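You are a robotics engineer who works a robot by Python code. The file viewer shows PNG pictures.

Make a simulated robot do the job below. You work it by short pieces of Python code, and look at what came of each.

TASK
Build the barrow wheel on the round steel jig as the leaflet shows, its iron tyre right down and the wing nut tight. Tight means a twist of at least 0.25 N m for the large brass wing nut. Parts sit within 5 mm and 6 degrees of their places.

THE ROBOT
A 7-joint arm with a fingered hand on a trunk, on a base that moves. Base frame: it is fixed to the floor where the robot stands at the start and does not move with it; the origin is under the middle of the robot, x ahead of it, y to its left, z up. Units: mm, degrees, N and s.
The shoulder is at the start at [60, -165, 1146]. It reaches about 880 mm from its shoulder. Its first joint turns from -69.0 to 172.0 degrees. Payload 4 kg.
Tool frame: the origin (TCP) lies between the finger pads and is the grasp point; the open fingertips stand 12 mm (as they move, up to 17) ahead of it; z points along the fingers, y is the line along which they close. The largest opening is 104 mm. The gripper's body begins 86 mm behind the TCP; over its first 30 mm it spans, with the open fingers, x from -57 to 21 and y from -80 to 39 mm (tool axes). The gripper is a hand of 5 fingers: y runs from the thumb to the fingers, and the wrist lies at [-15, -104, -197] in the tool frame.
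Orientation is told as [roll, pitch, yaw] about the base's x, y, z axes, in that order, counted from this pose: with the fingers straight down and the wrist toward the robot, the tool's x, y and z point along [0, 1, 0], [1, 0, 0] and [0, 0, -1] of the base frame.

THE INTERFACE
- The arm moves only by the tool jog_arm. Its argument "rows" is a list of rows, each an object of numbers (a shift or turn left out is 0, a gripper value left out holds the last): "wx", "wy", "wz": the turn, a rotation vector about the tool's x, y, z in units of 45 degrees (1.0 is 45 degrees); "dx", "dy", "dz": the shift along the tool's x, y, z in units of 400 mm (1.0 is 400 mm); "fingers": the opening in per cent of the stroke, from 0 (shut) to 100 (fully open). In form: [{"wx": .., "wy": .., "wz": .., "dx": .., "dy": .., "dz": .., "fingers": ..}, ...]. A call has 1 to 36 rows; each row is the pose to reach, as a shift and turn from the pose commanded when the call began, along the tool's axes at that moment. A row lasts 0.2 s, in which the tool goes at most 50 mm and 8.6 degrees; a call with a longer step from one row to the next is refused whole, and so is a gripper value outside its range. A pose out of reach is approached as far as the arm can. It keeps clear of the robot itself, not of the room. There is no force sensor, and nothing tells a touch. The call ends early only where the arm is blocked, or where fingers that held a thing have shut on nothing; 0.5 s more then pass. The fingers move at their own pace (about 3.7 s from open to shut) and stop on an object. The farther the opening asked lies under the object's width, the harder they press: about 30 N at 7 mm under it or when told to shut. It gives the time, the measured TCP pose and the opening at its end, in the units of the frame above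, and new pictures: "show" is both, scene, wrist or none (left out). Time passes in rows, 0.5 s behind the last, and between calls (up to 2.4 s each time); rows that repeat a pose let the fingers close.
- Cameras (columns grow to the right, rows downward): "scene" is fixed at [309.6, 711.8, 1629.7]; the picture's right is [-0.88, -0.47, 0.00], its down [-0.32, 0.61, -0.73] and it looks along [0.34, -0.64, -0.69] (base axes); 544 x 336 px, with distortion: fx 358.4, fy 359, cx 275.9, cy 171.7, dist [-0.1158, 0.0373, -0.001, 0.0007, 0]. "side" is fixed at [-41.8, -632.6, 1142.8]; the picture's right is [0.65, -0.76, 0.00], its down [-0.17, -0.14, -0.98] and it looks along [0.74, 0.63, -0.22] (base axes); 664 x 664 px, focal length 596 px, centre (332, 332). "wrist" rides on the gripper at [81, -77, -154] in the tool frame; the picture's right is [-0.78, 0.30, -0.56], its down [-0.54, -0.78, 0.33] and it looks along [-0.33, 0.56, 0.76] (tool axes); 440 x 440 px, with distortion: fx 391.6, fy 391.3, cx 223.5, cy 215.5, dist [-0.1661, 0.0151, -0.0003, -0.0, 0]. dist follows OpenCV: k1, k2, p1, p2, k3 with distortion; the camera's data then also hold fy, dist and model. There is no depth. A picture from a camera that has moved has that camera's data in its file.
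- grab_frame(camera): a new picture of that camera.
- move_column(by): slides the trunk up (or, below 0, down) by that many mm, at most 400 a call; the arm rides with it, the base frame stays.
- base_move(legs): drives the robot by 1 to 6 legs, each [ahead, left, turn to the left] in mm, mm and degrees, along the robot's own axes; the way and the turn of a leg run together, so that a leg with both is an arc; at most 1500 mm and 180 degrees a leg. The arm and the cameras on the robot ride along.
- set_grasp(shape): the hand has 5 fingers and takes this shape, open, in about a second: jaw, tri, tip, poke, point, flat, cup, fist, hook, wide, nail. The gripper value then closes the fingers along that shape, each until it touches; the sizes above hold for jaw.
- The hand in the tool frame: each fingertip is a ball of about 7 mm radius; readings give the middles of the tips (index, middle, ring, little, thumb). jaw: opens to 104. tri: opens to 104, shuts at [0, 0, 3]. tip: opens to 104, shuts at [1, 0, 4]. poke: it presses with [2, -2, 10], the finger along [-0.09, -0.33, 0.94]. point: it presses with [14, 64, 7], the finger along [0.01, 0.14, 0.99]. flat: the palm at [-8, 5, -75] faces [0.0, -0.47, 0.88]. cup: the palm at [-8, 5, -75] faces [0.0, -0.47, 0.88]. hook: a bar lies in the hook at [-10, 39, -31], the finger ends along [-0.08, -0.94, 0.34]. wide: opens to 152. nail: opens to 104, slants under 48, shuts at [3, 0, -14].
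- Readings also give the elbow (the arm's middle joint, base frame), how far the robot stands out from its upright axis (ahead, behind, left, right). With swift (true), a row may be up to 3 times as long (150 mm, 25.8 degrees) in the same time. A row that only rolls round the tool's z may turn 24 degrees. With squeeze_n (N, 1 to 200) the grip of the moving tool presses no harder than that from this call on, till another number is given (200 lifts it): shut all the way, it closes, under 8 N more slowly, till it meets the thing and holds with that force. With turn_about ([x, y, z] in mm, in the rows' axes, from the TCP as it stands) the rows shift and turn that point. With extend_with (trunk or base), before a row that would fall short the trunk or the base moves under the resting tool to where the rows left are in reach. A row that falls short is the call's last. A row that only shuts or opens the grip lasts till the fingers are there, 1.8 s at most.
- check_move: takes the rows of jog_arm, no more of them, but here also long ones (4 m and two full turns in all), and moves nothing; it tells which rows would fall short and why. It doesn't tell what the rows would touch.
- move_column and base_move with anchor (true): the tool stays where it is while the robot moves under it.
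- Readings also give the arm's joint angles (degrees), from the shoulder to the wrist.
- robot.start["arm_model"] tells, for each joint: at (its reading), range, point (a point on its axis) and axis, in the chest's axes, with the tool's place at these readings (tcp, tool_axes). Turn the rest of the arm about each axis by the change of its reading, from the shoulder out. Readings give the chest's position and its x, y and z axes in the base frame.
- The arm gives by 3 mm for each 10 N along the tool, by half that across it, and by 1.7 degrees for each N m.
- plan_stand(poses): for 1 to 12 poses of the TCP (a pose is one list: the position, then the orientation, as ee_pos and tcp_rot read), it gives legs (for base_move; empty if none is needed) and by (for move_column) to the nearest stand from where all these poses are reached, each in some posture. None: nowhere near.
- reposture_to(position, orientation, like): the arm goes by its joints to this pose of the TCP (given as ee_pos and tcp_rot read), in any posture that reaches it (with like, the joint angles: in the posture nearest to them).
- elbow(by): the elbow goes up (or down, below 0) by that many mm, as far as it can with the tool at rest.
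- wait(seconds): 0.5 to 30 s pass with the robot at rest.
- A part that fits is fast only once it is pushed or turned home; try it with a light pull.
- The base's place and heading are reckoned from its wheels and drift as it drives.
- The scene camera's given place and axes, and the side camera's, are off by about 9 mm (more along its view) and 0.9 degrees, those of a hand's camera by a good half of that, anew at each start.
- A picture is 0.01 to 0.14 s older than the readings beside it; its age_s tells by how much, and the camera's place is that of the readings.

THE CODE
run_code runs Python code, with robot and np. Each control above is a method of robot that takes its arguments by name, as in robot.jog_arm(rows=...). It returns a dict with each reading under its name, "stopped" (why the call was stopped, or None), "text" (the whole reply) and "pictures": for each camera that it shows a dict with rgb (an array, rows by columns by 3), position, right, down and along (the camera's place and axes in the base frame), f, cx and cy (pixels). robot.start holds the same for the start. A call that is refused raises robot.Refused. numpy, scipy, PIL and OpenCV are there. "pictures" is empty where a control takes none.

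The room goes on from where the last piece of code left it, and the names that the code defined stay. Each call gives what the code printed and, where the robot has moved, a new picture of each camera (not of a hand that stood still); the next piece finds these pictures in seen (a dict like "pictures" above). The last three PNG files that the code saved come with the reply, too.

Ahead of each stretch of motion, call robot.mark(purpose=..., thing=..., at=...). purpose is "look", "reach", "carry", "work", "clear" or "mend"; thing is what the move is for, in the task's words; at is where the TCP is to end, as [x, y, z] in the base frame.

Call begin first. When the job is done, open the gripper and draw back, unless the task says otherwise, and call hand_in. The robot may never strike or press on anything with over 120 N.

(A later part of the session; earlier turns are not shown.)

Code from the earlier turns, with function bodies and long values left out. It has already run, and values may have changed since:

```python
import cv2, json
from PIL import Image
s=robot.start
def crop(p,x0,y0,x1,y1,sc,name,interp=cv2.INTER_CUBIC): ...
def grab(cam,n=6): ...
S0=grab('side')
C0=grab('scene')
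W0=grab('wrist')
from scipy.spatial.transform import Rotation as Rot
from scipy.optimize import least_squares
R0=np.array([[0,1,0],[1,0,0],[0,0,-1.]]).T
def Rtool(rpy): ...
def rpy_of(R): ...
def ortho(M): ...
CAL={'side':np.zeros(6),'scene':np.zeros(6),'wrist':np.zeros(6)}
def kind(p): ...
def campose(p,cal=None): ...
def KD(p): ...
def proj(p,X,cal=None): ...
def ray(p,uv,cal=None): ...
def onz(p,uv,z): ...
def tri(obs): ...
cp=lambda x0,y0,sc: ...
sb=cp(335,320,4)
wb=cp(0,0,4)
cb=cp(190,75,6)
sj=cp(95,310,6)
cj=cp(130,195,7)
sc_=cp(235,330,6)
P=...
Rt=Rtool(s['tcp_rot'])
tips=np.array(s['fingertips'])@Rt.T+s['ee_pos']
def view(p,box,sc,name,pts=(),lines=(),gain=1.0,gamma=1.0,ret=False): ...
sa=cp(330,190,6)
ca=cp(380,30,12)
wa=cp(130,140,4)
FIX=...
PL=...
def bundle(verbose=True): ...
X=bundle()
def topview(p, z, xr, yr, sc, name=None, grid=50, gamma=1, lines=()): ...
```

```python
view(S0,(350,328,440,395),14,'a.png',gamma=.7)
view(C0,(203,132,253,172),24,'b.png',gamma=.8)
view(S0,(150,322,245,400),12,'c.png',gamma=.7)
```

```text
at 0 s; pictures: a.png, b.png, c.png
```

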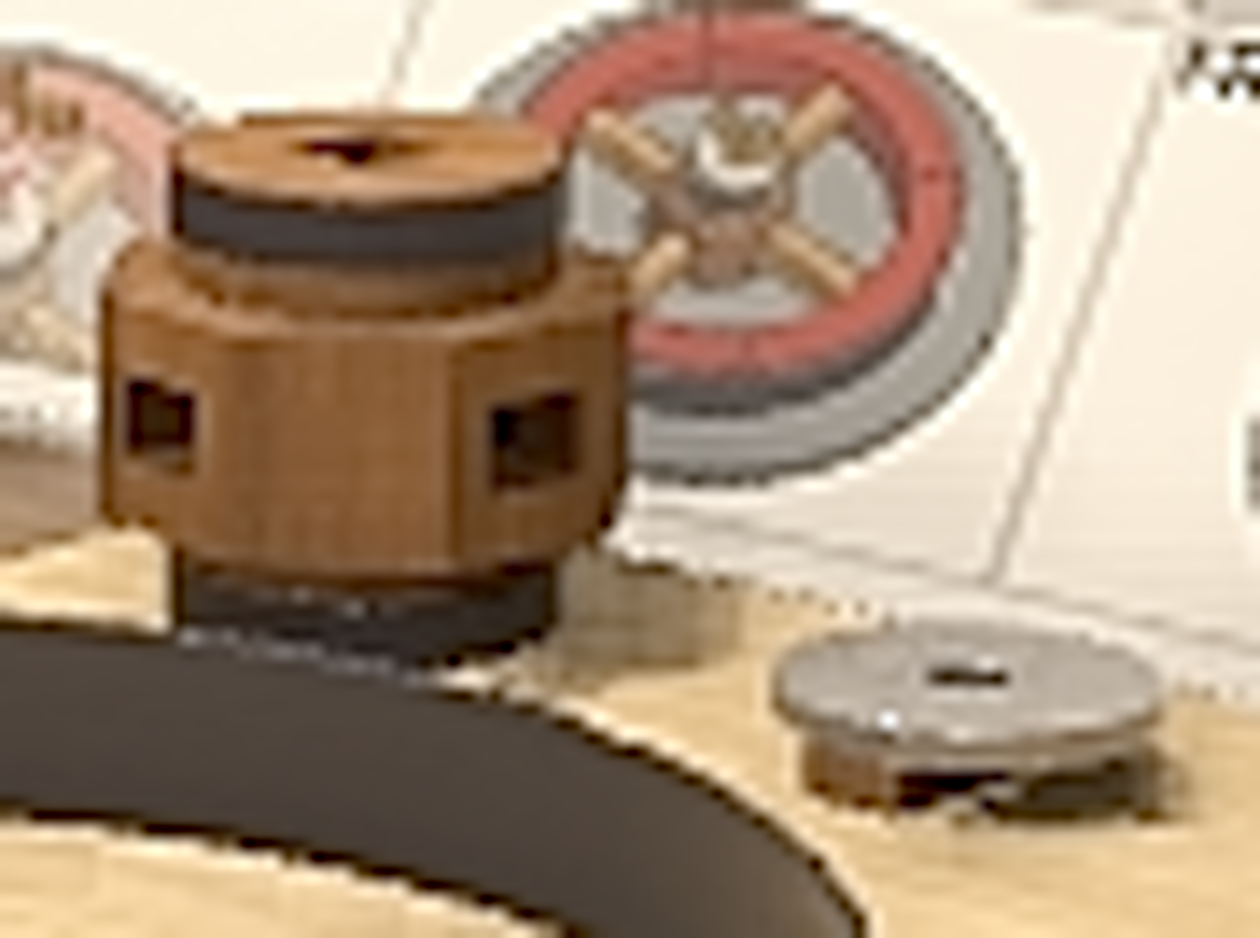

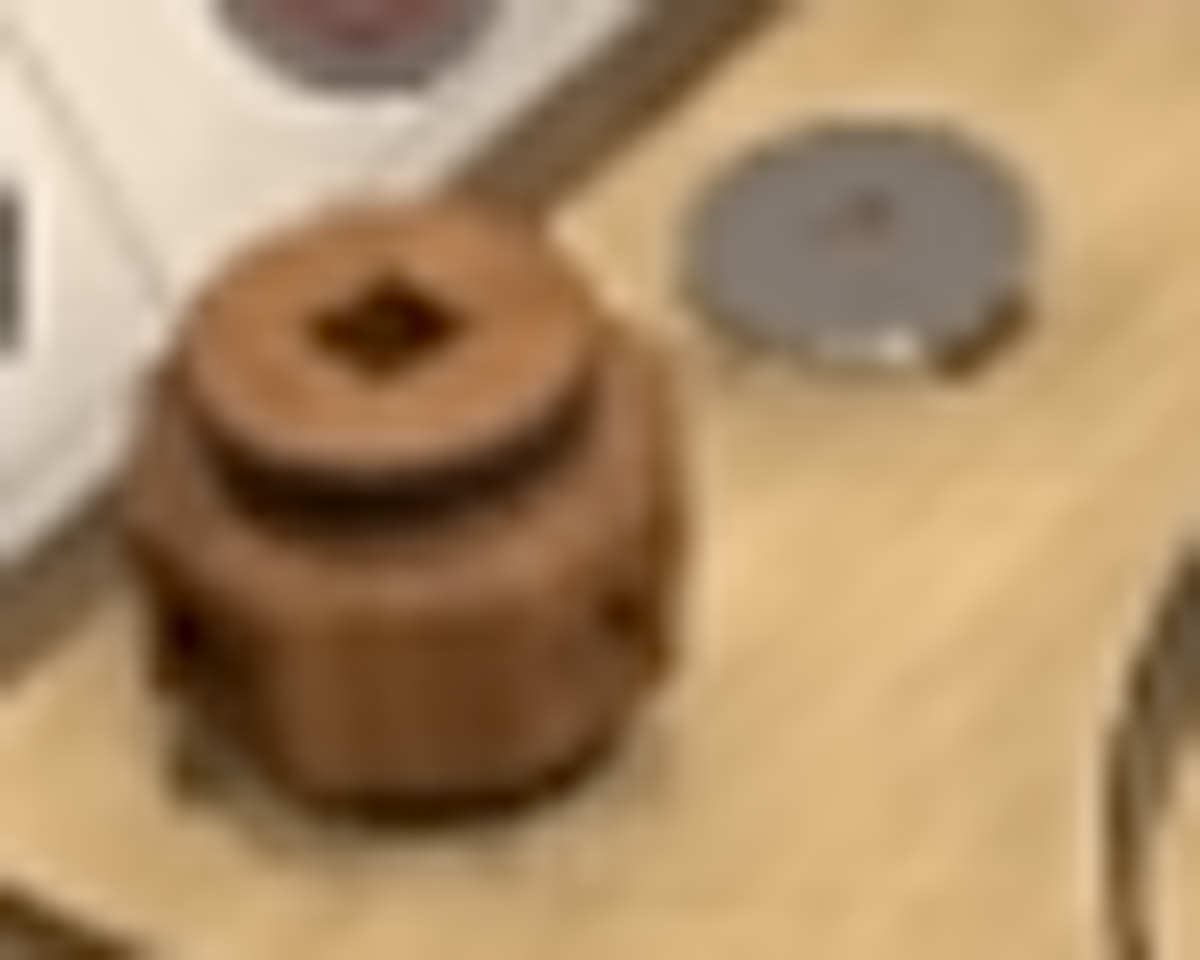

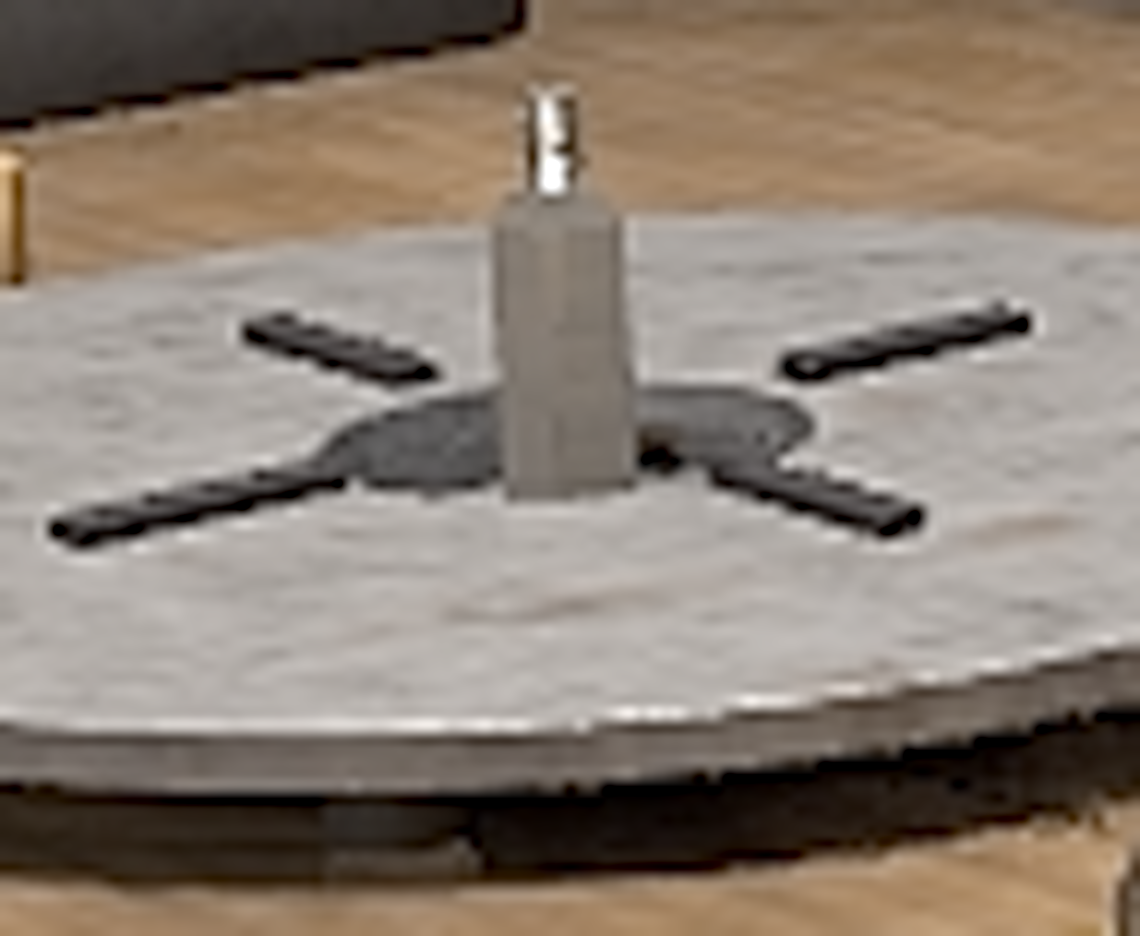

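```python
a=view(S0,(572,395,608,431),16,None,gamma=.8,ret=True);b=view(C0,(272,88,296,112),24,None,gamma=.8,ret=True);c=view(W0,(210,62,246,98),16,None,gamma=.8,ret=True)
Image.fromarray(np.hstack([a,b,c])).save('a.png')
view(W0,(60,150,145,232),12,'b.png',gamma=.9)
view(S0,(395,420,475,500),14,'c.png',gamma=.8)
```

```text
at 0 s; pictures: a.png, b.png, c.png
```

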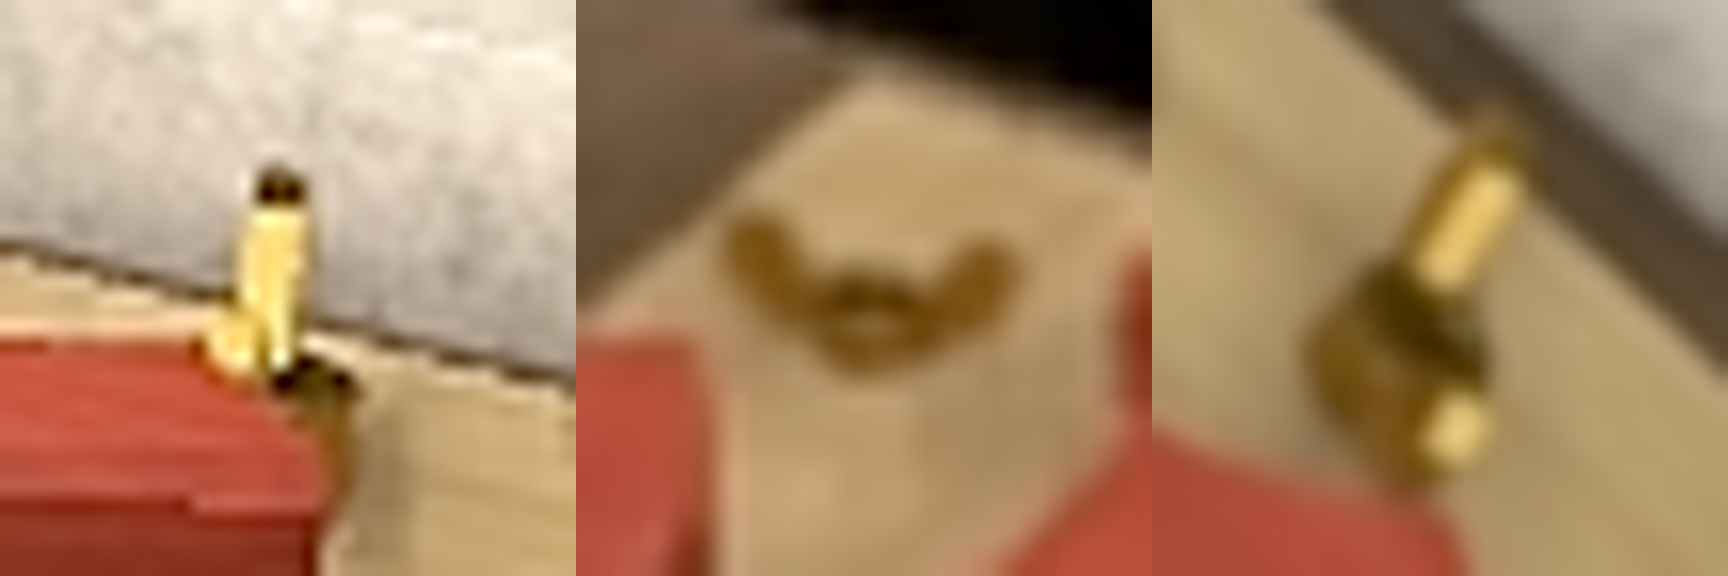

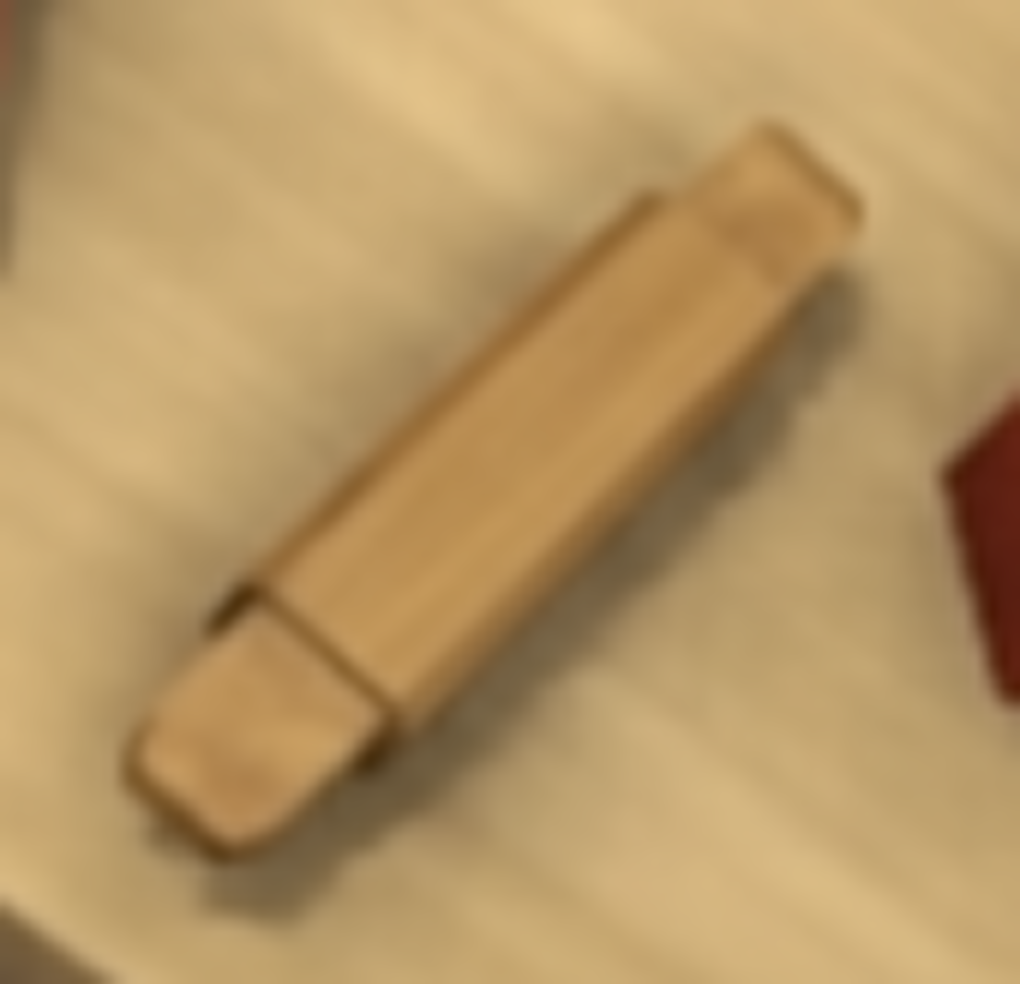

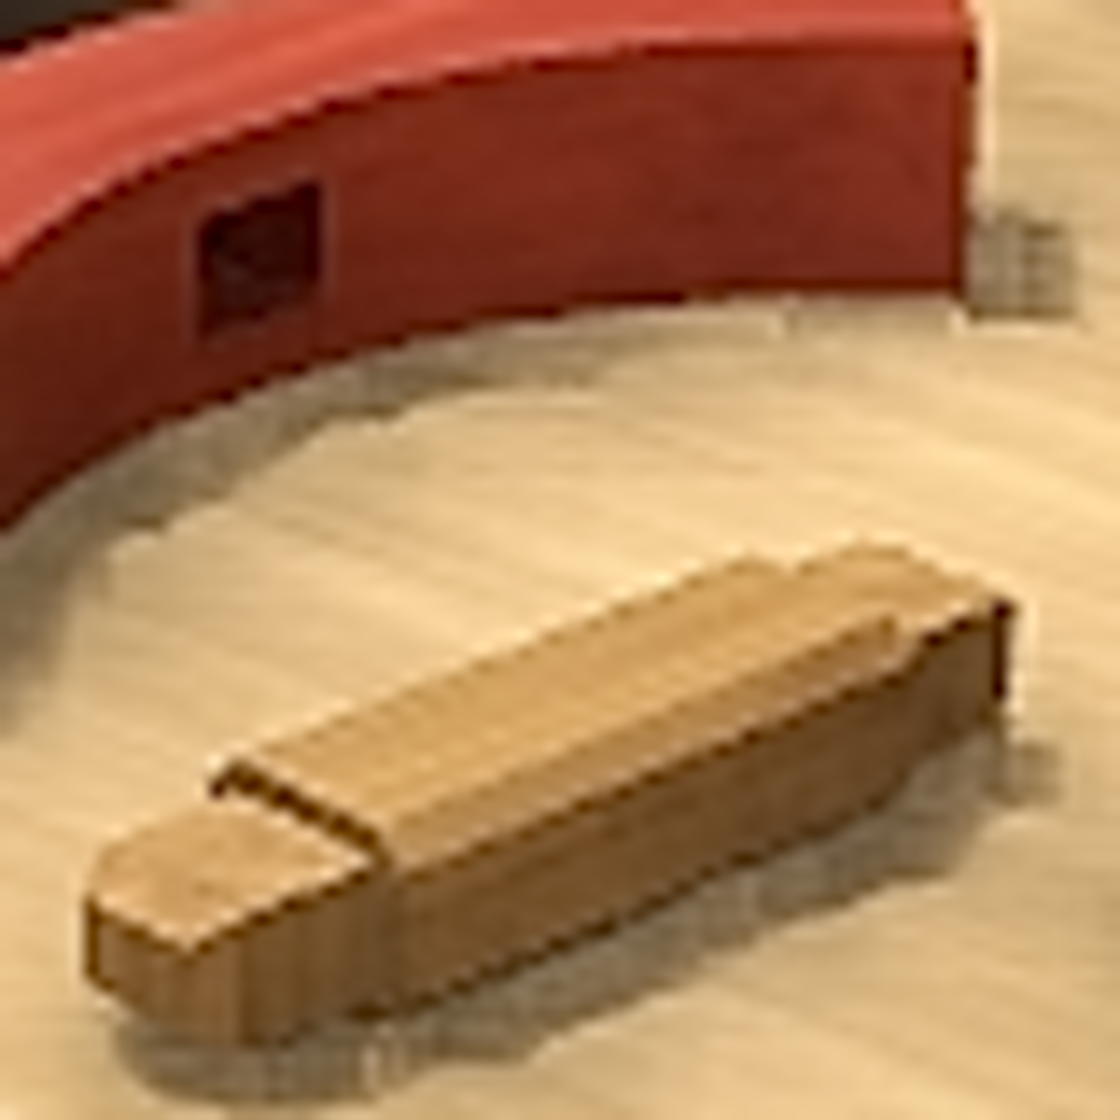

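```python
ZB=811.8
f1=cp(60,150,12);f2=cp(395,420,14)
for n,a,b in [('nsh_top_L',(257,585),(238,763)),('nsh_top_R',(397,712),(372,828)),('ntip_top_R',(232,846),(186,952)),('ntip_top_L',(140,762),(92,903)),('fsh_top_L',(668,199),(748,553)),('fsh_top_R',(778,292),(893,614)),('ftip_R',(860,208),(1008,598)),('ftip_L',(770,125),(885,540))]:
    print(n,*tri([(W0,f1(*a)),(S0,f2(*b))]))
a=topview(W0,ZB+16,(475,600),(-340,-270),8,grid=10)
b=topview(C0,ZB+16,(585,710),(-45,55),8,grid=10)
Image.fromarray(np.hstack([a,b])).save('a.png')
topview(W0,ZB+28,(490,900),(-430,-130),3,'b.png',grid=20);
```

```text
nsh_top_L [ 509.48 -295.53  828.75] [ 0.69 -0.16 -0.69  0.25]
nsh_top_R [ 504.51 -312.57  830.4 ] [ 0.03 -0.01 -0.03  0.01]
ntip_top_R [ 486.37 -306.28  824.38] [ 0.17 -0.04 -0.17  0.06]
ntip_top_L [ 489.18 -295.01  823.89] [ 0.38 -0.09 -0.38  0.13]
fsh_top_L [ 571.53 -309.08  829.89] [ 0.41 -0.09 -0.38  0.18]
fsh_top_R [ 570.3  -323.94  828.85] [ 0.53 -0.12 -0.47  0.23]
ftip_R [ 586.85 -326.82  825.48] [ 0.22 -0.05 -0.19  0.1 ]
ftip_L [ 588.25 -313.94  826.82] [ 0.15 -0.04 -0.14  0.07]
at 0 s; pictures: a.png, b.png
```

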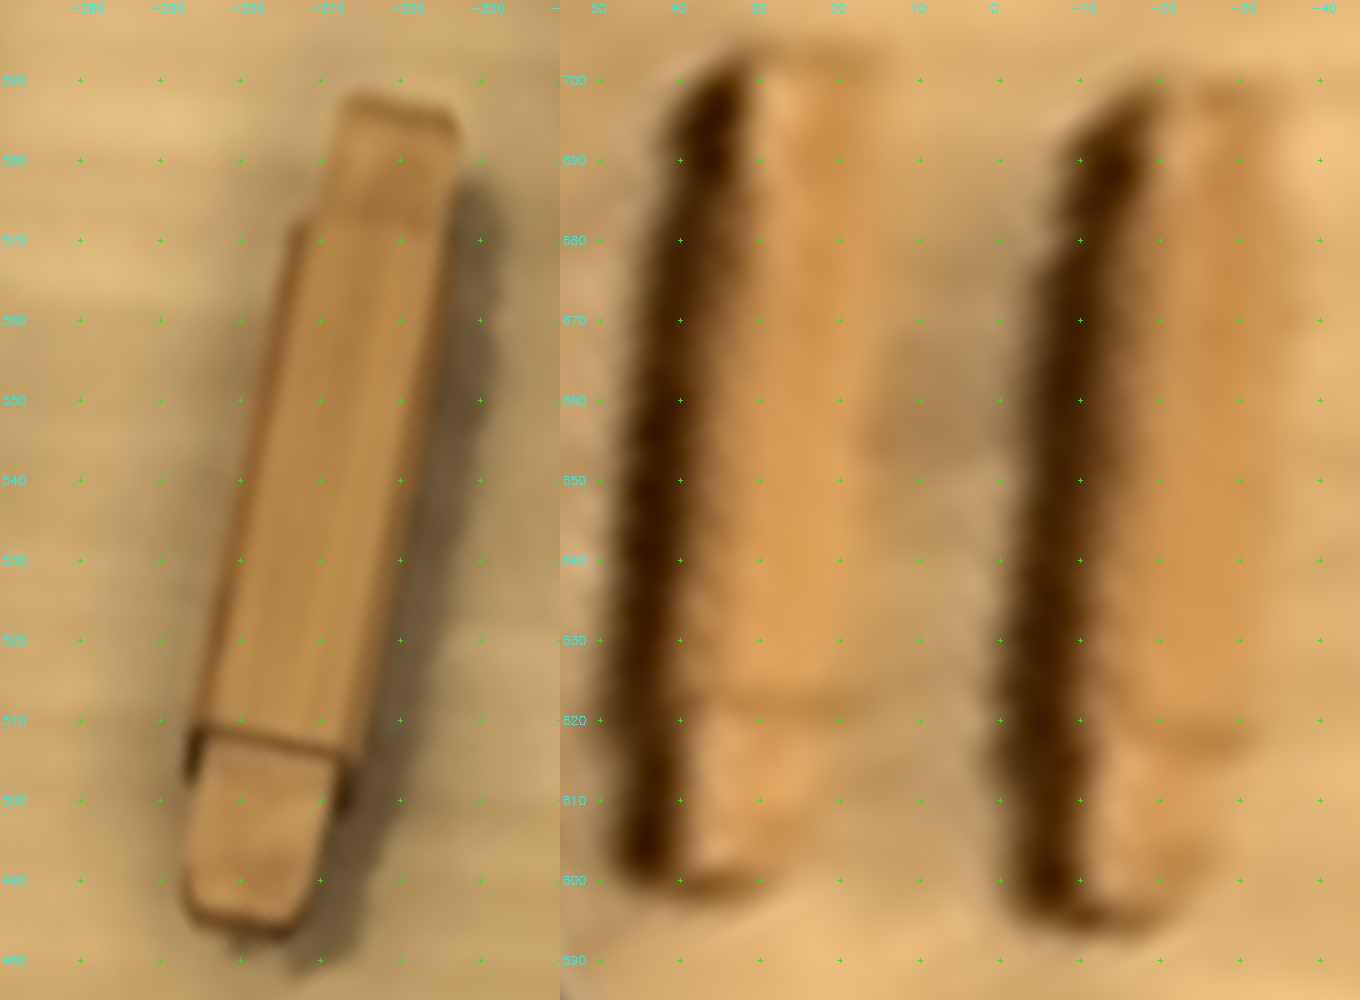

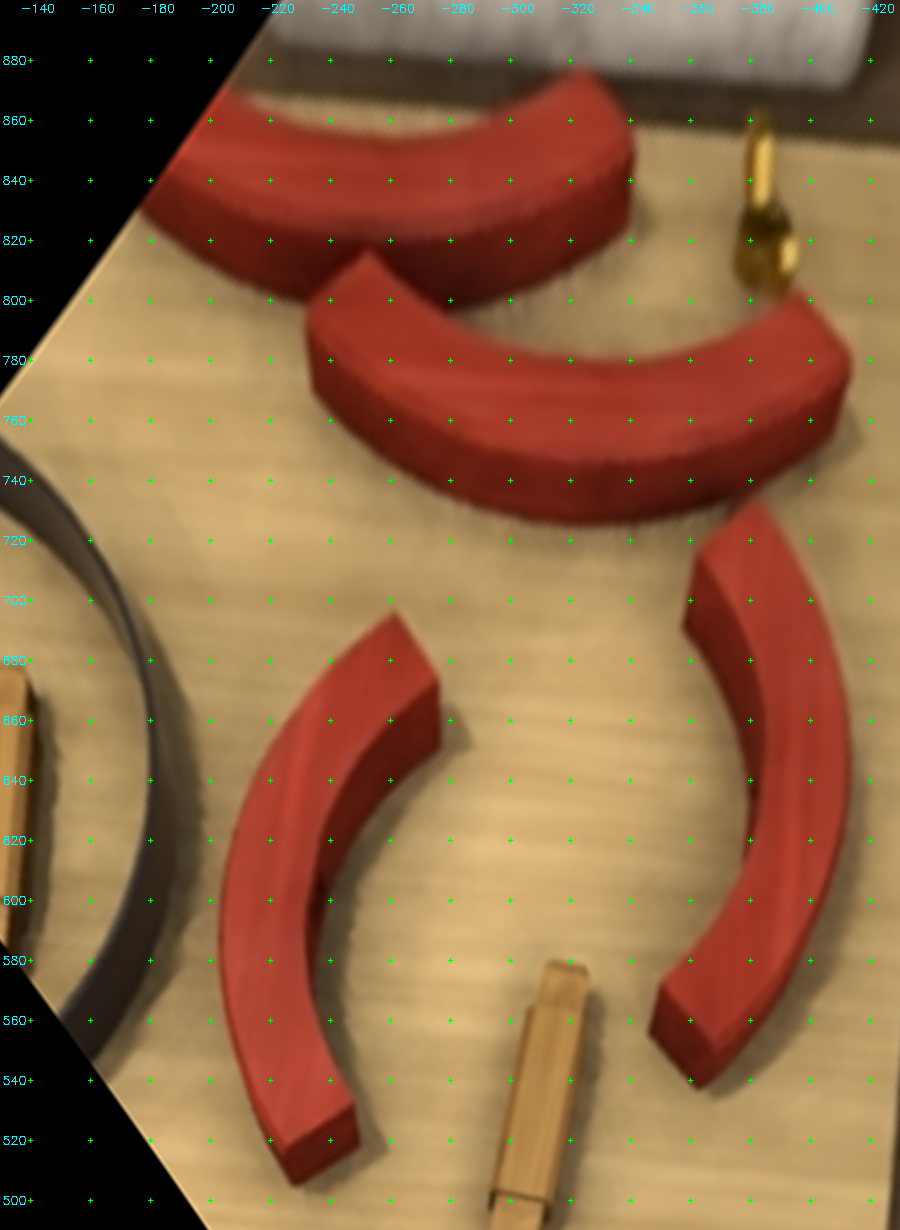

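```python
AM=s['arm_model'];A_at=np.array(AM['at']);A_pt=np.array(AM['point']);A_ax=np.array(AM['axis']);A_ax/=np.linalg.norm(A_ax,axis=1)[:,None];A_rg=np.array(AM['range'])
def rodr(a,th):
    K=np.array([[0,-a[2],a[1]],[a[2],0,-a[0]],[-a[1],a[0],0]]);return np.eye(3)+np.sin(th)*K+(1-np.cos(th))*K@K
def fk(q):
    R=np.eye(3);t=np.zeros(3);pts=[];axs=[]
    for i in range(7):
        pts.append(R@A_pt[i]+t);axs.append(R@A_ax[i])
        Ri=rodr(A_ax[i],np.radians(q[i]-A_at[i]));t=t+R@(A_pt[i]-Ri@A_pt[i]);R=R@Ri
    return R@np.array(AM['tcp'])+t,R@ortho(np.array(AM['tool_axes']).T),np.array(pts),np.array(axs)
def ik(pos,R,q0,it=60,null=0.15):
    q=np.array(q0,float);mid=A_rg.mean(1);half=(A_rg[:,1]-A_rg[:,0])/2
    for k in range(it):
        p,Rc,pts,axs=fk(q)
        e=np.concatenate([(pos-p)/300,Rot.from_matrix(R@Rc.T).as_rotvec()])
        J=np.vstack([np.cross(axs,p-pts).T/300,axs.T])
        Ji=J.T@np.linalg.inv(J@J.T+1e-3*np.eye(6))
        u=(q-mid)/half;g=-u**5*(null if k<it-8 else 0)*3
        dq=Ji@e+(np.eye(7)-Ji@J)@g
        dq*=min(1,.3/(np.abs(dq).max()+1e-9))
        q=np.clip(q+np.degrees(dq),A_rg[:,0],A_rg[:,1])
    p,Rc,pts,axs=fk(q)
    return q,np.linalg.norm(pos-p)+300*np.linalg.norm(Rot.from_matrix(R@Rc.T).as_rotvec()),pts
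def Rz(a): return Rot.from_euler('z',a,degrees=True).as_matrix()
def yawrange(st,pos):
    c=np.array([st[0],st[1],st[3]]);Rb=Rz(st[2]);pl=Rb.T@(np.array(pos)-c)
    q0,e,_=ik(pl,Rb.T@Rtool([0,0,0]),A_at)
    if e>2: return None
    out=[]
    for sg in(-1,1):
        q=q0;last=0
        for y in range(10,220,10):
            q,e,_=ik(pl,Rb.T@Rtool([0,0,sg*y]),q,it=20)
            if e>2 or q[3]<15: break
            last=sg*y
        out.append(last)
    return out
pts_={'hub':(873,22,870),'nut':(838,-388,830),'B':(640,-398,826),'spk':(650,-50,822),'jig':(693,350,880),'j+x':(840,345,836),'j-x':(550,357,836),'j+y':(700,495,836),'j-y':(685,205,836)}
for st in [(170,150,0,1146),(170,250,0,1146),(170,250,0,1050),(170,200,20,1146),(170,200,20,1050)]:
    print(st,{k:yawrange(st,v) for k,v in pts_.items()})
print(robot.plan_stand(poses=[[873,22,870,0,0,0],[838,-388,830,0,0,-80],[640,-398,826,0,0,-94],[540,-310,822,0,0,80],[840,345,836,0,0,0],[700,495,836,0,0,87],[790,345,836,0,0,87],[693,350,890,0,0,140],[693,350,890,0,0,-40]])['text'])
```

```text
(170, 150, 0, 1146) {'hub': None, 'nut': [-80, 0], 'B': [-190, 80], 'spk': [-30, 100], 'jig': None, 'j+x': None, 'j-x': None, 'j+y': None, 'j-y': None}
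(170, 250, 0, 1146) {'hub': None, 'nut': None, 'B': [-140, 30], 'spk': [-120, 200], 'jig': None, 'j+x': None, 'j-x': None, 'j+y': None, 'j-y': None}
(170, 250, 0, 1050) {'hub': [-20, 20], 'nut': None, 'B': [-150, 30], 'spk': [-130, 190], 'jig': None, 'j+x': None, 'j-x': None, 'j+y': None, 'j-y': None}
(170, 200, 20, 1146) {'hub': [-60, 40], 'nut': None, 'B': [-180, 50], 'spk': [-110, 210], 'jig': None, 'j+x': None, 'j-x': None, 'j+y': None, 'j-y': [-10, 130]}
(170, 200, 20, 1050) {'hub': [-90, 70], 'nut': [-90, 0], 'B': [-180, 60], 'spk': [-70, 180], 'jig': None, 'j+x': None, 'j-x': None, 'j+y': None, 'j-y': [-40, 150]}
legs: [[300.0, 150.0, 0.0]]
by: -100.0
at 0 s; pictures: scene, wrist, side
```

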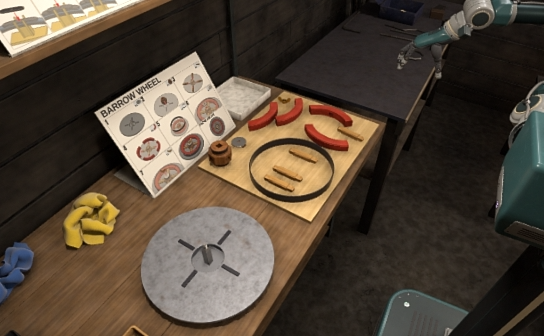

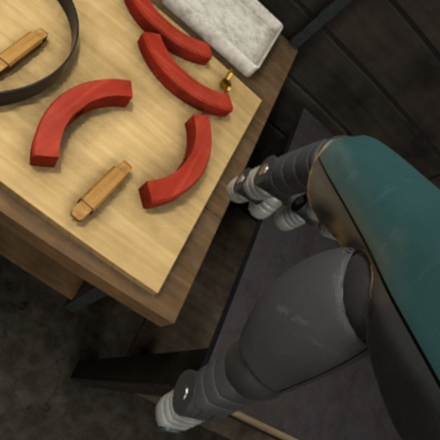

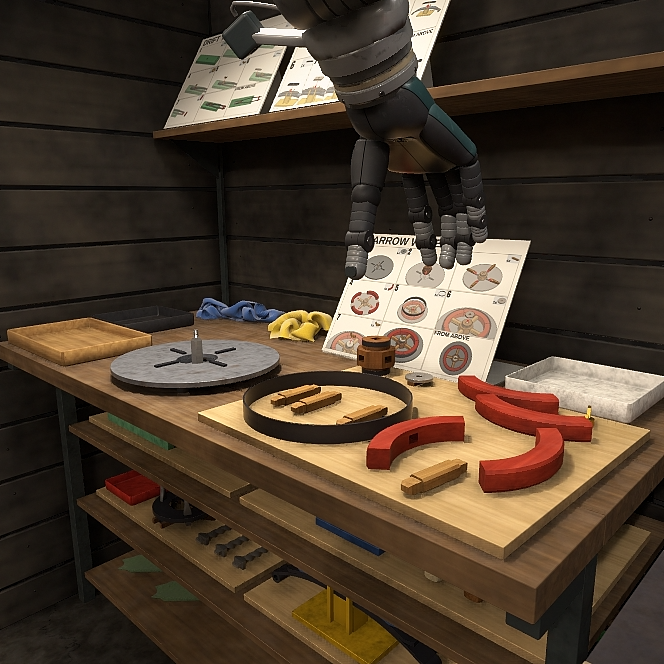

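```python
view(S0,(0,330,664,664),2.2,'a.png',gamma=.55)
view(C0,(280,0,544,336),3.5,'b.png',gamma=.55)
def onplane(p,uv,n,p0):
    t,d=ray(p,uv);n=np.array(n,float);return t+d*((np.array(p0)-t)@n)/(d@n)
for uv in [(0,343),(536,595),(560,575)]: print('table',onz(S0,uv,802))
for z in (150,200,250,300): print(z,onz(C0,(393,294),z),onz(C0,(379,335),z),onz(C0,(470,312),z))
print(np.linalg.norm(A_pt[3]-A_pt[1]),np.linalg.norm(A_pt[5]-A_pt[3]))
for q4 in(2,10,20,30,40,50,60):
    q=A_at.copy();q[3]=q4;pp=fk(q)[2];print(q4,np.linalg.norm(pp[5]-pp[1]))
```

```text
table [522.95 922.11 802.  ]
table [ 426.28 -480.09  802.  ]
table [ 468.7  -485.97  802.  ]
150 [ 180.95 -176.77  150.  ] [183.12  28.74 150.  ] [-150.5  -242.83  150.  ]
200 [ 185.33 -146.69  200.  ] [187.43  51.85 200.  ] [-134.87 -210.51  200.  ]
250 [ 189.72 -116.61  250.  ] [191.74  74.96 250.  ] [-119.24 -178.19  250.  ]
300 [194.1  -86.53 300.  ] [196.05  98.06 300.  ] [-103.62 -145.87  300.  ]
340.59662358866683 320.63820733031804
2 660.6216939385799
10 660.9988879996837
20 656.9472233687173
30 647.9004781944013
40 633.9277037180964
50 615.1355732031833
60 591.6676019035197
at 0 s; pictures: a.png, b.png
```

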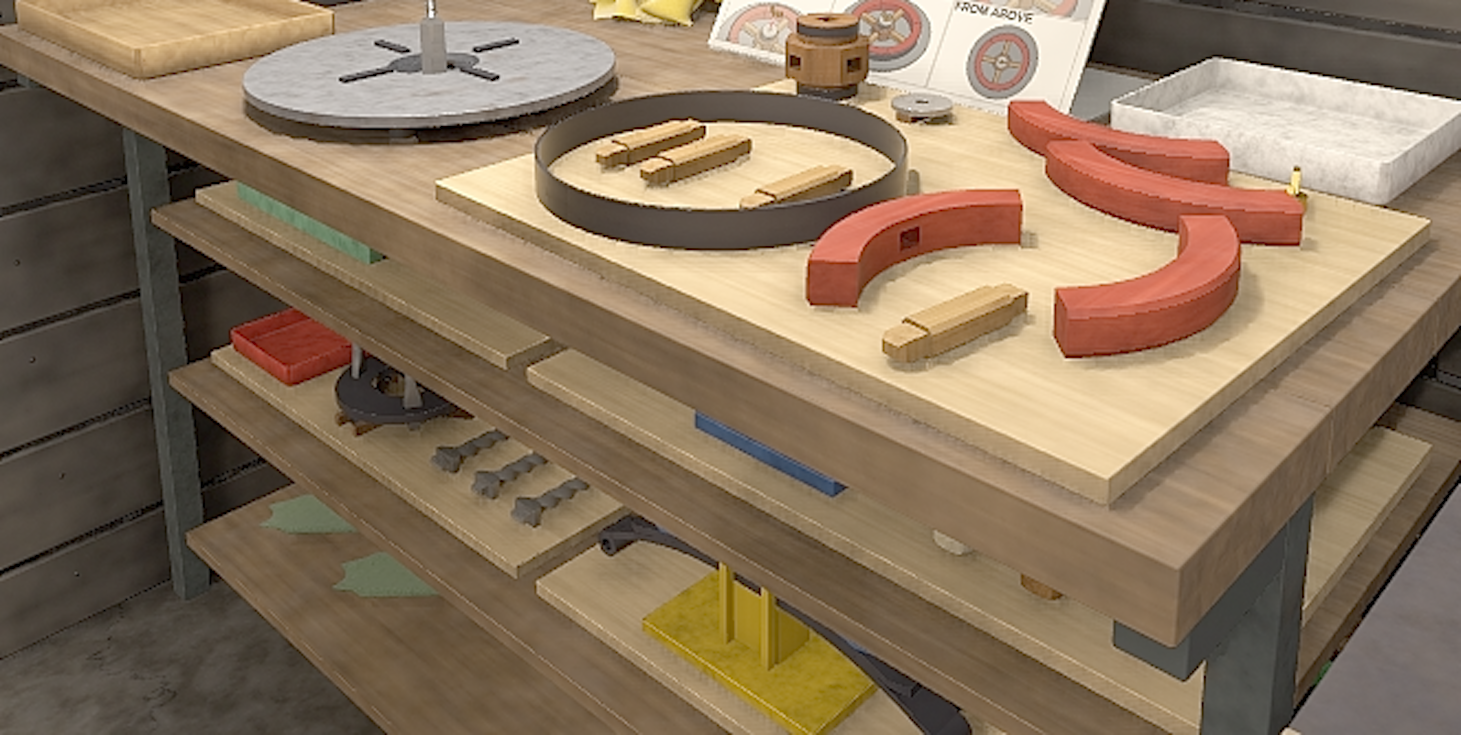

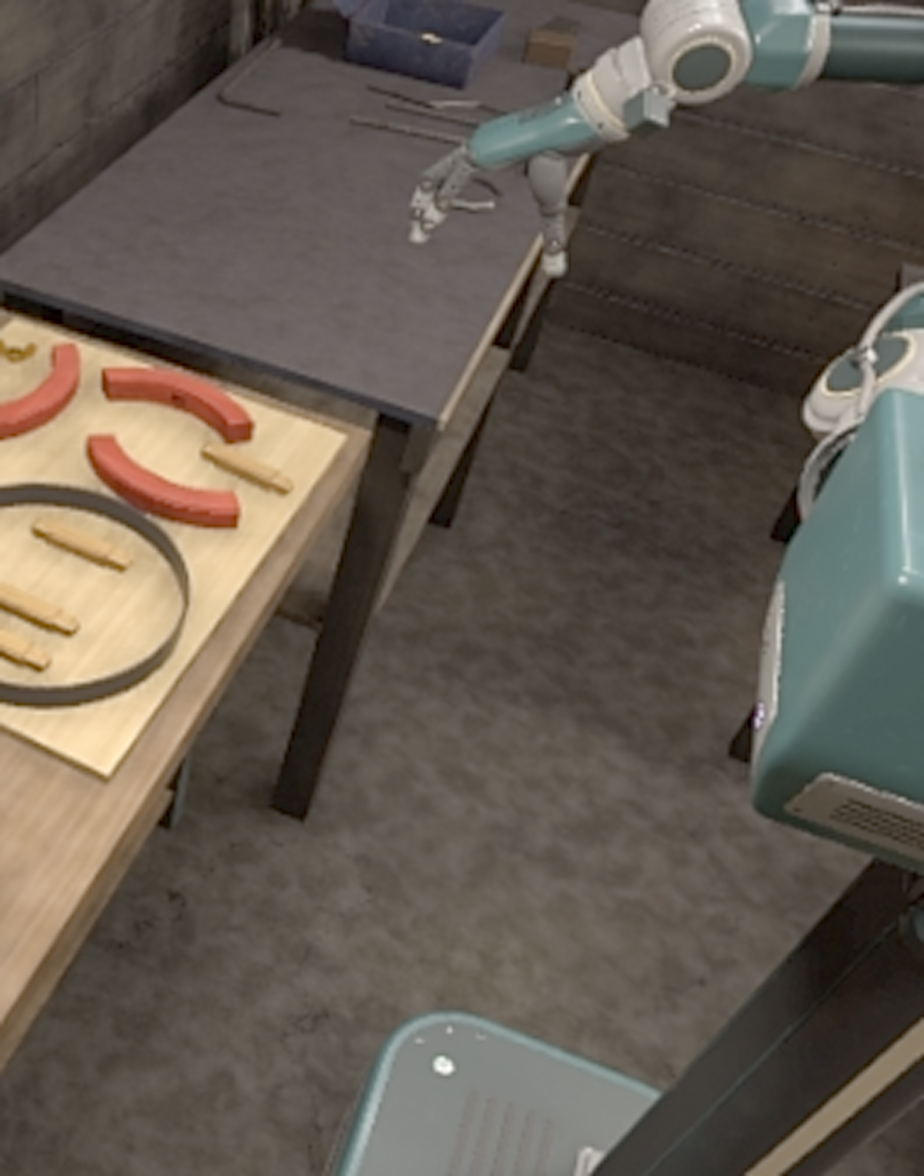

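```python
foot=onz(S0,(186/2.2,330+600/2.2),0);print('leg foot',foot, 'rel',foot[0]-(459+.069*foot[1]))
f2_=onz(C0,(280+178/3.5,826/3.5),0);print(f2_,f2_[0]-(459+.069*f2_[1]))
for uv in[(188/2.2,330+532/2.2),(170/2.2,330+373/2.2),(152/2.2,330+208/2.2)]:
    q=onplane(S0,uv,[.069,1,0],foot);print(q,q[0]-(459+.069*q[1]))
def ik(pos,R,q0,w=1.0):
    mid=A_rg.mean(1);half=(A_rg[:,1]-A_rg[:,0])/2;q0=np.clip(q0,A_rg[:,0]+.1,A_rg[:,1]-.1)
    def f(q):
        p,Rc,_,_=fk(q)
        return np.concatenate([pos-p,300*Rot.from_matrix(R@Rc.T).as_rotvec(),w*3*((q-mid)/half)**4,0.01*(q-q0)])
    r=least_squares(f,q0,bounds=(A_rg[:,0],A_rg[:,1]),max_nfev=25)
    return r.x,np.linalg.norm(r.fun[:6]),fk(r.x)[2]
def wd(st,pos,yaw):
    sh=np.array([st[0],st[1],st[3]])+Rz(st[2])@A_pt[1]
    return np.linalg.norm(np.array(pos)+Rtool([0,0,yaw])@[-15,-104,-197]-sh)
need={'hub0':((873,22,870),0),'nut-80':((838,-388,830),-80),'D':((838,-258,826),0),'B-94':((640,-398,826),-94),'sp+x':((800,345,836),87),'sp+y':((700,460,836),-3),'f+x':((840,345,836),-3),'f+y':((700,495,836),87),'n140':((693,350,890),140),'n-40':((693,350,890),-40)}
for st in [(250,170,0,1050),(250,200,0,1050),(270,170,0,1050),(210,130,15,1050),(170,80,45,1050),(260,-50,86,1050)]:
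    print(st,{k:int(wd(st,*v)) for k,v in need.items()})
```

```text
leg foot [653.5  902.26   0.  ] rel 132.24094115149012
[ 569.37 -450.16    0.  ] 141.42871550811765
[665.33 901.44  95.67] 144.1260195665178
[663.94 901.54 325.2 ] 142.73082262212233
[663.39 901.57 549.45] 142.18510442122613
(250, 170, 0, 1050) {'hub0': 459, 'nut-80': 578, 'D': 510, 'B-94': 443, 'sp+x': 551, 'sp+y': 526, 'f+x': 536, 'f+y': 552, 'n140': 553, 'n-40': 494}
(250, 200, 0, 1050) {'hub0': 460, 'nut-80': 594, 'D': 527, 'B-94': 464, 'sp+x': 539, 'sp+y': 501, 'f+x': 519, 'f+y': 532, 'n140': 538, 'n-40': 471}
(270, 170, 0, 1050) {'hub0': 439, 'nut-80': 561, 'D': 493, 'B-94': 428, 'sp+x': 533, 'sp+y': 515, 'f+x': 521, 'f+y': 538, 'n140': 536, 'n-40': 483}
(210, 130, 15, 1050) {'hub0': 460, 'nut-80': 569, 'D': 500, 'B-94': 430, 'sp+x': 559, 'sp+y': 542, 'f+x': 548, 'f+y': 566, 'n140': 563, 'n-40': 510}
(170, 80, 45, 1050) {'hub0': 443, 'nut-80': 564, 'D': 496, 'B-94': 430, 'sp+x': 536, 'sp+y': 518, 'f+x': 524, 'f+y': 541, 'n140': 540, 'n-40': 485}
(260, -50, 86, 1050) {'hub0': 344, 'nut-80': 476, 'D': 412, 'B-94': 358, 'sp+x': 455, 'sp+y': 483, 'f+x': 458, 'f+y': 485, 'n140': 466, 'n-40': 446}
at 0 s; pictures: none, as the robot has not moved
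```

```python
for yy in(90,110,130): print(onplane(C0,(495.7,228.6),[0,1,0],[0,yy,0]),onplane(C0,(280+893/3.5,575/3.5),[0,1,0],[0,yy,0]))
need={'hub0':((873,22,870),0),'nut-80':((838,-388,830),-80),'C':((765,-325,826),0),'B-94':((640,-398,826),-94),'B86':((640,-398,826),86),'A80':((610,-220,826),80),'A-100':((610,-220,826),-100),'s4_80':((540,-310,822),80),'s4-100':((540,-310,822),-100),'s1':((650,30,822),85),'sp+x':((800,345,836),87),'sp-x':((590,355,836),87),'sp+y':((700,460,836),-3),'f+x':((840,345,836),-3),'f-x':((548,357,836),-3),'f+y':((700,495,836),87),'f-y':((685,205,836),87),'n150':((693,350,890),150),'n-40':((693,350,890),-40)}
for st in [(240,150,15,1146),(220,110,28,1146),(220,110,28,1080)]:
    print(st)
    c=np.array([st[0],st[1],st[3]]);Rb=Rz(st[2])
    for k,(pos,yaw) in need.items():
        q,e,pp=ik(Rb.T@(np.array(pos)-c),Rb.T@Rtool([0,0,yaw]),np.array([50,60,0,70,60,-50,20.]))
        print('  ',k.ljust(7),np.round(q),round(e,1),'elb',np.round(pp[3]),'wr',np.round(pp[5]))
```

```text
[  89.92   90.   1010.93] [  98.28   90.   1200.22]
[  97.03  110.   1030.7 ] [ 105.12  110.   1213.88]
[ 104.14  130.   1050.47] [ 111.96  130.   1227.55]
(240, 150, 15, 1146)
   hub0    [ 41.  56. -40. 104.  40. -78.  49.] 0.0 elb [ 203. -437. -138.] wr [ 473. -275.  -79.]
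   nut-80  [ 32.  75. -36.  69.  42. -80.  89.] 0.0 elb [ 126. -487.  -74.] wr [ 433. -569. -119.]
   C       [ 37. 104. -73.  91. 102. -18.   1.] 0.0 elb [  27. -496.   55.] wr [ 279. -582. -123.]
   B-94    [ 28. 109. -69. 104.  60. -66. 127.] 0.0 elb [  24. -489.   85.] wr [ 264. -529. -123.]
   B86     [  59.   95.  -95.   52.  148.  -86. -129.] 0.1 elb [  49. -501.    6.] wr [ 225. -736. -123.]
   A80     [  80.  112. -106.  102.  130.  -61.  -95.] 0.0 elb [ -50. -483.   14.] wr [ 231. -554. -123.]
   A-100   [ 14. 100. -46. 128.  60. -92. 156.] 0.1 elb [  63. -498.   47.] wr [ 292. -352. -123.]
   s4_80   [  91.  123. -112.   92.  127.  -76. -107.] 0.0 elb [-108. -458.   -8.] wr [ 140. -623. -127.]
   s4-100  [ 42. 115. -86. 129.  52. -76. 147.] 0.1 elb [ -23. -477.   95.] wr [ 201. -421. -127.]
   s1      [ -3.  78. -14. 123.  96. -53. -45.] 0.0 elb [  74. -492.  -76.] wr [ 343. -325. -127.]
   sp+x    [ 56.  21. -54.  79.  72. -70. -30.] 0.0 elb [ 334. -267. -171.] wr [ 573.  -61. -113.]
   sp-x    [ 51.  27. -69. 119.  54. -69.   9.] 0.0 elb [ 305. -300. -190.] wr [ 373.    3. -113.]
   sp+y    [ 70.  -4. -87.  83.  33. -99. 100.] 0.1 elb [ 377. -119. -115.] wr [ 421.  198. -113.]
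   f+x     [ 64.  14. -72.  82.  27. -90.  79.] 0.1 elb [ 364. -224. -139.] wr [ 526.   51. -113.]
   f-x     [   1.  -19.  -53.  119.  -49. -110.   44.] 0.1 elb [  75.  -39. -317.] wr [ 247.  138. -113.]
   f+y     [ 59.   3. -66.  77.  61. -65. -10.] 0.1 elb [ 357. -163. -166.] wr [ 516.  110. -113.]
   f-y     [ 37.  46. -45. 116.  73. -70. -21.] 0.0 elb [ 217. -398. -186.] wr [ 426. -166. -113.]
   n150    [ 75.  17. -77.  76. 111. -87. -78.] 0.0 elb [ 381. -243.  -78.] wr [574.  13. -59.]
   n-40    [ 103.   -0. -114.   94.   82.  -97.  147.] 0.0 elb [ 392. -140.   69.] wr [417. 153. -59.]
(220, 110, 28, 1146)
   hub0    [ 33.  70. -34. 106.  43. -74.  58.] 0.0 elb [ 143. -476.  -98.] wr [ 436. -348.  -79.]
   nut-80  [  0.  97. -33.  74.  66. -65. 105.] 0.0 elb [  76. -500.   31.] wr [ 330. -626. -119.]
   C       [ 49. 115. -93.  95. 102. -12.   6.] 0.1 elb [ -35. -478.   81.] wr [ 178. -604. -123.]
   B-94    [ 24. 119. -80. 107.  65. -54. 137.] 0.1 elb [   4. -468.  136.] wr [ 175. -549. -123.]
   B86     [ 106.  116. -117.   59.  124.  -92. -118.] 0.0 elb [ -67. -474.  -44.] wr [  90. -742. -123.]
   A80     [  82.  126. -110.  106.  130.  -59.  -94.] 0.2 elb [-123. -447.   22.] wr [ 137. -566. -123.]
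   A-100   [ 35. 108. -74. 131.  63. -87. 162.] 0.1 elb [  14. -490.   76.] wr [ 242. -383. -123.]
   s4_80   [  71.  132. -113.   96.  143.  -63. -117.] 0.1 elb [-145. -426.   64.] wr [  33. -613. -127.]
   s4-100  [  52.  124. -101.  132.   52.  -75.  152.] 0.1 elb [ -81. -453.  107.] wr [ 138. -430. -127.]
   s1      [ 30.  98. -61. 125. 108. -30. -47.] 0.0 elb [  53. -500.   32.] wr [ 298. -368. -127.]
   sp+x    [ 54.  31. -50.  79.  72. -68. -27.] 0.0 elb [ 309. -324. -164.] wr [ 581. -162. -113.]
   sp-x    [ 41.  32. -54. 118.  50. -74.   7.] 0.1 elb [ 265. -326. -215.] wr [ 401.  -55. -113.]
   sp+y    [ 80.   6. -96.  81.  46. -93. 108.] 0.3 elb [ 394. -177.  -62.] wr [ 491.  125. -113.]
   f+x     [ 57.  21. -58.  81.  20. -93.  75.] 0.1 elb [ 338. -267. -165.] wr [ 561.  -43. -113.]
   f-x     [  89.    7. -110.  117.   57. -102.  143.] 0.2 elb [ 399. -186.  -12.] wr [ 308.  105. -113.]
   f+y     [ 57.  11. -57.  75.  58. -66. -10.] 0.0 elb [ 348. -213. -173.] wr [ 564.   17. -113.]
   f-y     [ 30.  56. -37. 117.  73. -65. -17.] 0.0 elb [ 173. -437. -164.] wr [ 414. -232. -113.]
   n150    [ 73.  28. -73.  75. 110. -86. -77.] 0.0 elb [ 358. -302.  -81.] wr [598. -91. -59.]
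   n-40    [ 103.   10. -116.   92.   83.  -97.  148.] 0.0 elb [ 391. -200.   68.] wr [477.  81. -59.]
(220, 110, 28, 1080)
   hub0    [ 48.  74. -43. 108.  51. -78.  58.] 0.0 elb [ 149. -484.  -60.] wr [ 436. -348.  -13.]
   nut-80  [ 18. 101. -43.  77.  67. -71. 100.] 0.0 elb [  57. -497.   55.] wr [ 330. -626.  -53.]
   C       [ 46. 121. -83.  98. 109. -20.   1.] 0.0 elb [ -54. -462.  113.] wr [ 178. -604.  -57.]
   B-94    [ 44. 125. -83. 111.  67. -68. 124.] 0.0 elb [ -64. -450.  133.] wr [ 175. -549.  -57.]
   B86     [  89.  117. -102.   63.  130.  -95. -115.] 0.0 elb [ -76. -473.    0.] wr [  90. -742.  -57.]
   A80     [ 82. 130. -98. 109. 129. -68. -86.] 0.0 elb [-143. -434.   27.] wr [ 137. -566.  -57.]
   A-100   [ 29. 118. -60. 134.  73. -87. 158.] 0.1 elb [  -2. -469.  133.] wr [ 242. -383.  -57.]
   s4_80   [  74.  138. -102.  100.  137.  -74. -107.] 0.1 elb [-174. -401.   62.] wr [  33. -613.  -61.]
   s4-100  [ 52. 134. -90. 136.  61. -80. 142.] 0.1 elb [-115. -420.  136.] wr [ 138. -430.  -61.]
   s1      [ 42. 103. -61. 129. 113. -39. -44.] 0.0 elb [  26. -496.   53.] wr [ 298. -368.  -61.]
   sp+x    [ 62.  33. -52.  82.  77. -72. -22.] 0.0 elb [ 323. -335. -127.] wr [ 581. -162.  -47.]
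   sp-x    [ 55.  34. -58. 121.  59. -76.  15.] 0.0 elb [ 303. -339. -159.] wr [401. -55. -47.]
   sp+y    [ 86.   7. -92.  83.  51. -98. 106.] 0.0 elb [ 398. -182.  -26.] wr [491. 125. -47.]
   f+x     [ 76.  26. -77.  84.  40. -92.  84.] 0.0 elb [ 364. -295.  -71.] wr [561. -43. -47.]
   f-x     [ 102.    7. -109.  120.   70.  -99.  144.] 0.1 elb [ 393. -183.   67.] wr [308. 105. -47.]
   f+y     [ 65.  13. -59.  78.  64. -70.  -5.] 0.0 elb [ 368. -223. -130.] wr [564.  17. -47.]
   f-y     [ 42.  60. -40. 120.  80. -69. -12.] 0.0 elb [ 191. -449. -124.] wr [ 414. -232.  -47.]
   n150    [ 81.  28. -74.  76. 115. -89. -73.] 0.0 elb [ 365. -305.  -42.] wr [598. -91.   7.]
   n-40    [ 109.   11. -112.   93.   87. -102.  145.] 0.2 elb [ 381. -209.  103.] wr [477.  81.   7.]
at 0 s; pictures: none, as the robot has not moved
```

```python
robot.mark(purpose='reach',thing='hub',at=[712,-32,1094])
r=robot.base_move(legs=[[245,92,25]]);print(r['text'])
```

```text
time: 2.6
ee_pos: [718.5, -30.9, 1094.6]
tcp_rot: [0.1, 0.1, 25.0]
gripper_width: 103.9
shape: jaw
fingertips: [[6.4, 57.5, 3.0], [-10.7, 59.0, 3.9], [-27.7, 59.2, -0.2], [-43.5, 57.1, -19.0], [-0.2, -59.0, 2.0]]
joint angles: [38.6, 125.3, -27.8, 127.0, 108.6, -50.9, 20.8]
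elbow: [375.9, -280.2, 1303.5]
trunk travel left (down, up): [-641.0, 269.0]
robot x, y, heading: [226.5, 142.7, 25.0]
stands out: [449.0, 240.0, 240.0, 528.0]
chest position: [228.4, 139.4, 1147.0]
chest axes: [[0.9069, 0.4213, -0.0004], [-0.4213, 0.9069, 0.0036], [0.0019, -0.0031, 1.0]]
at 3 s; pictures: scene, wrist, side
```

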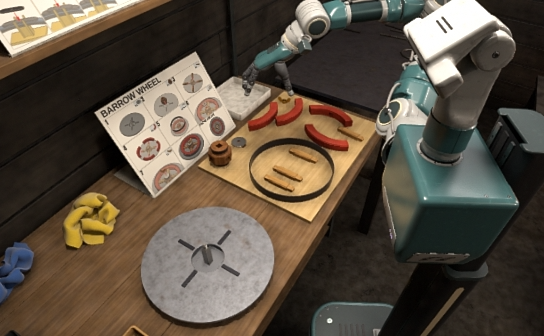

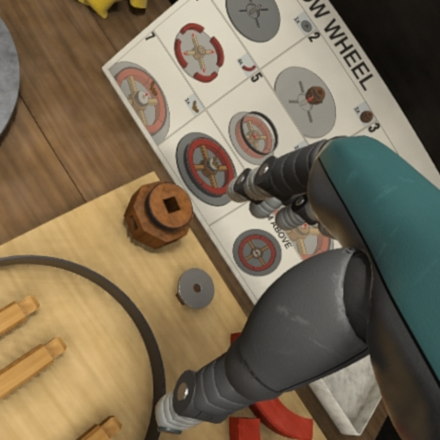

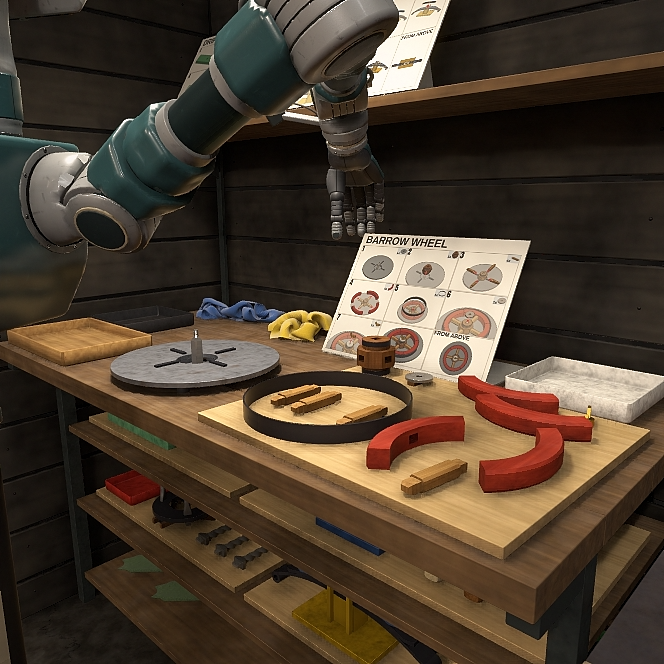

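```python
last=r
def tipsw(r): return np.array(r['fingertips'])@Rtool(r['tcp_rot']).T+r['ee_pos']
S1=grab('side');C1=grab('scene');W1=grab('wrist')
print(W1['position'],seen['wrist']['position'])
view(W1,(90,0,390,320),4,'a.png')
t1=tipsw(r)
a=view(S1,(320,185,395,245),10,None,t1,gamma=.7,ret=True);b=view(C1,(230,55,305,115),10,None,t1,gamma=.7,ret=True)
Image.fromarray(np.hstack([a,b])).save('b.png')
view(W1,(110,160,230,320),8,'c.png',[X['hubtop'],X['washer']],gamma=.8)
```

```text
[ 613.9    9.6 1248.6] [ 613.9    9.6 1248.6]
at 3 s; pictures: a.png, b.png, c.png
```

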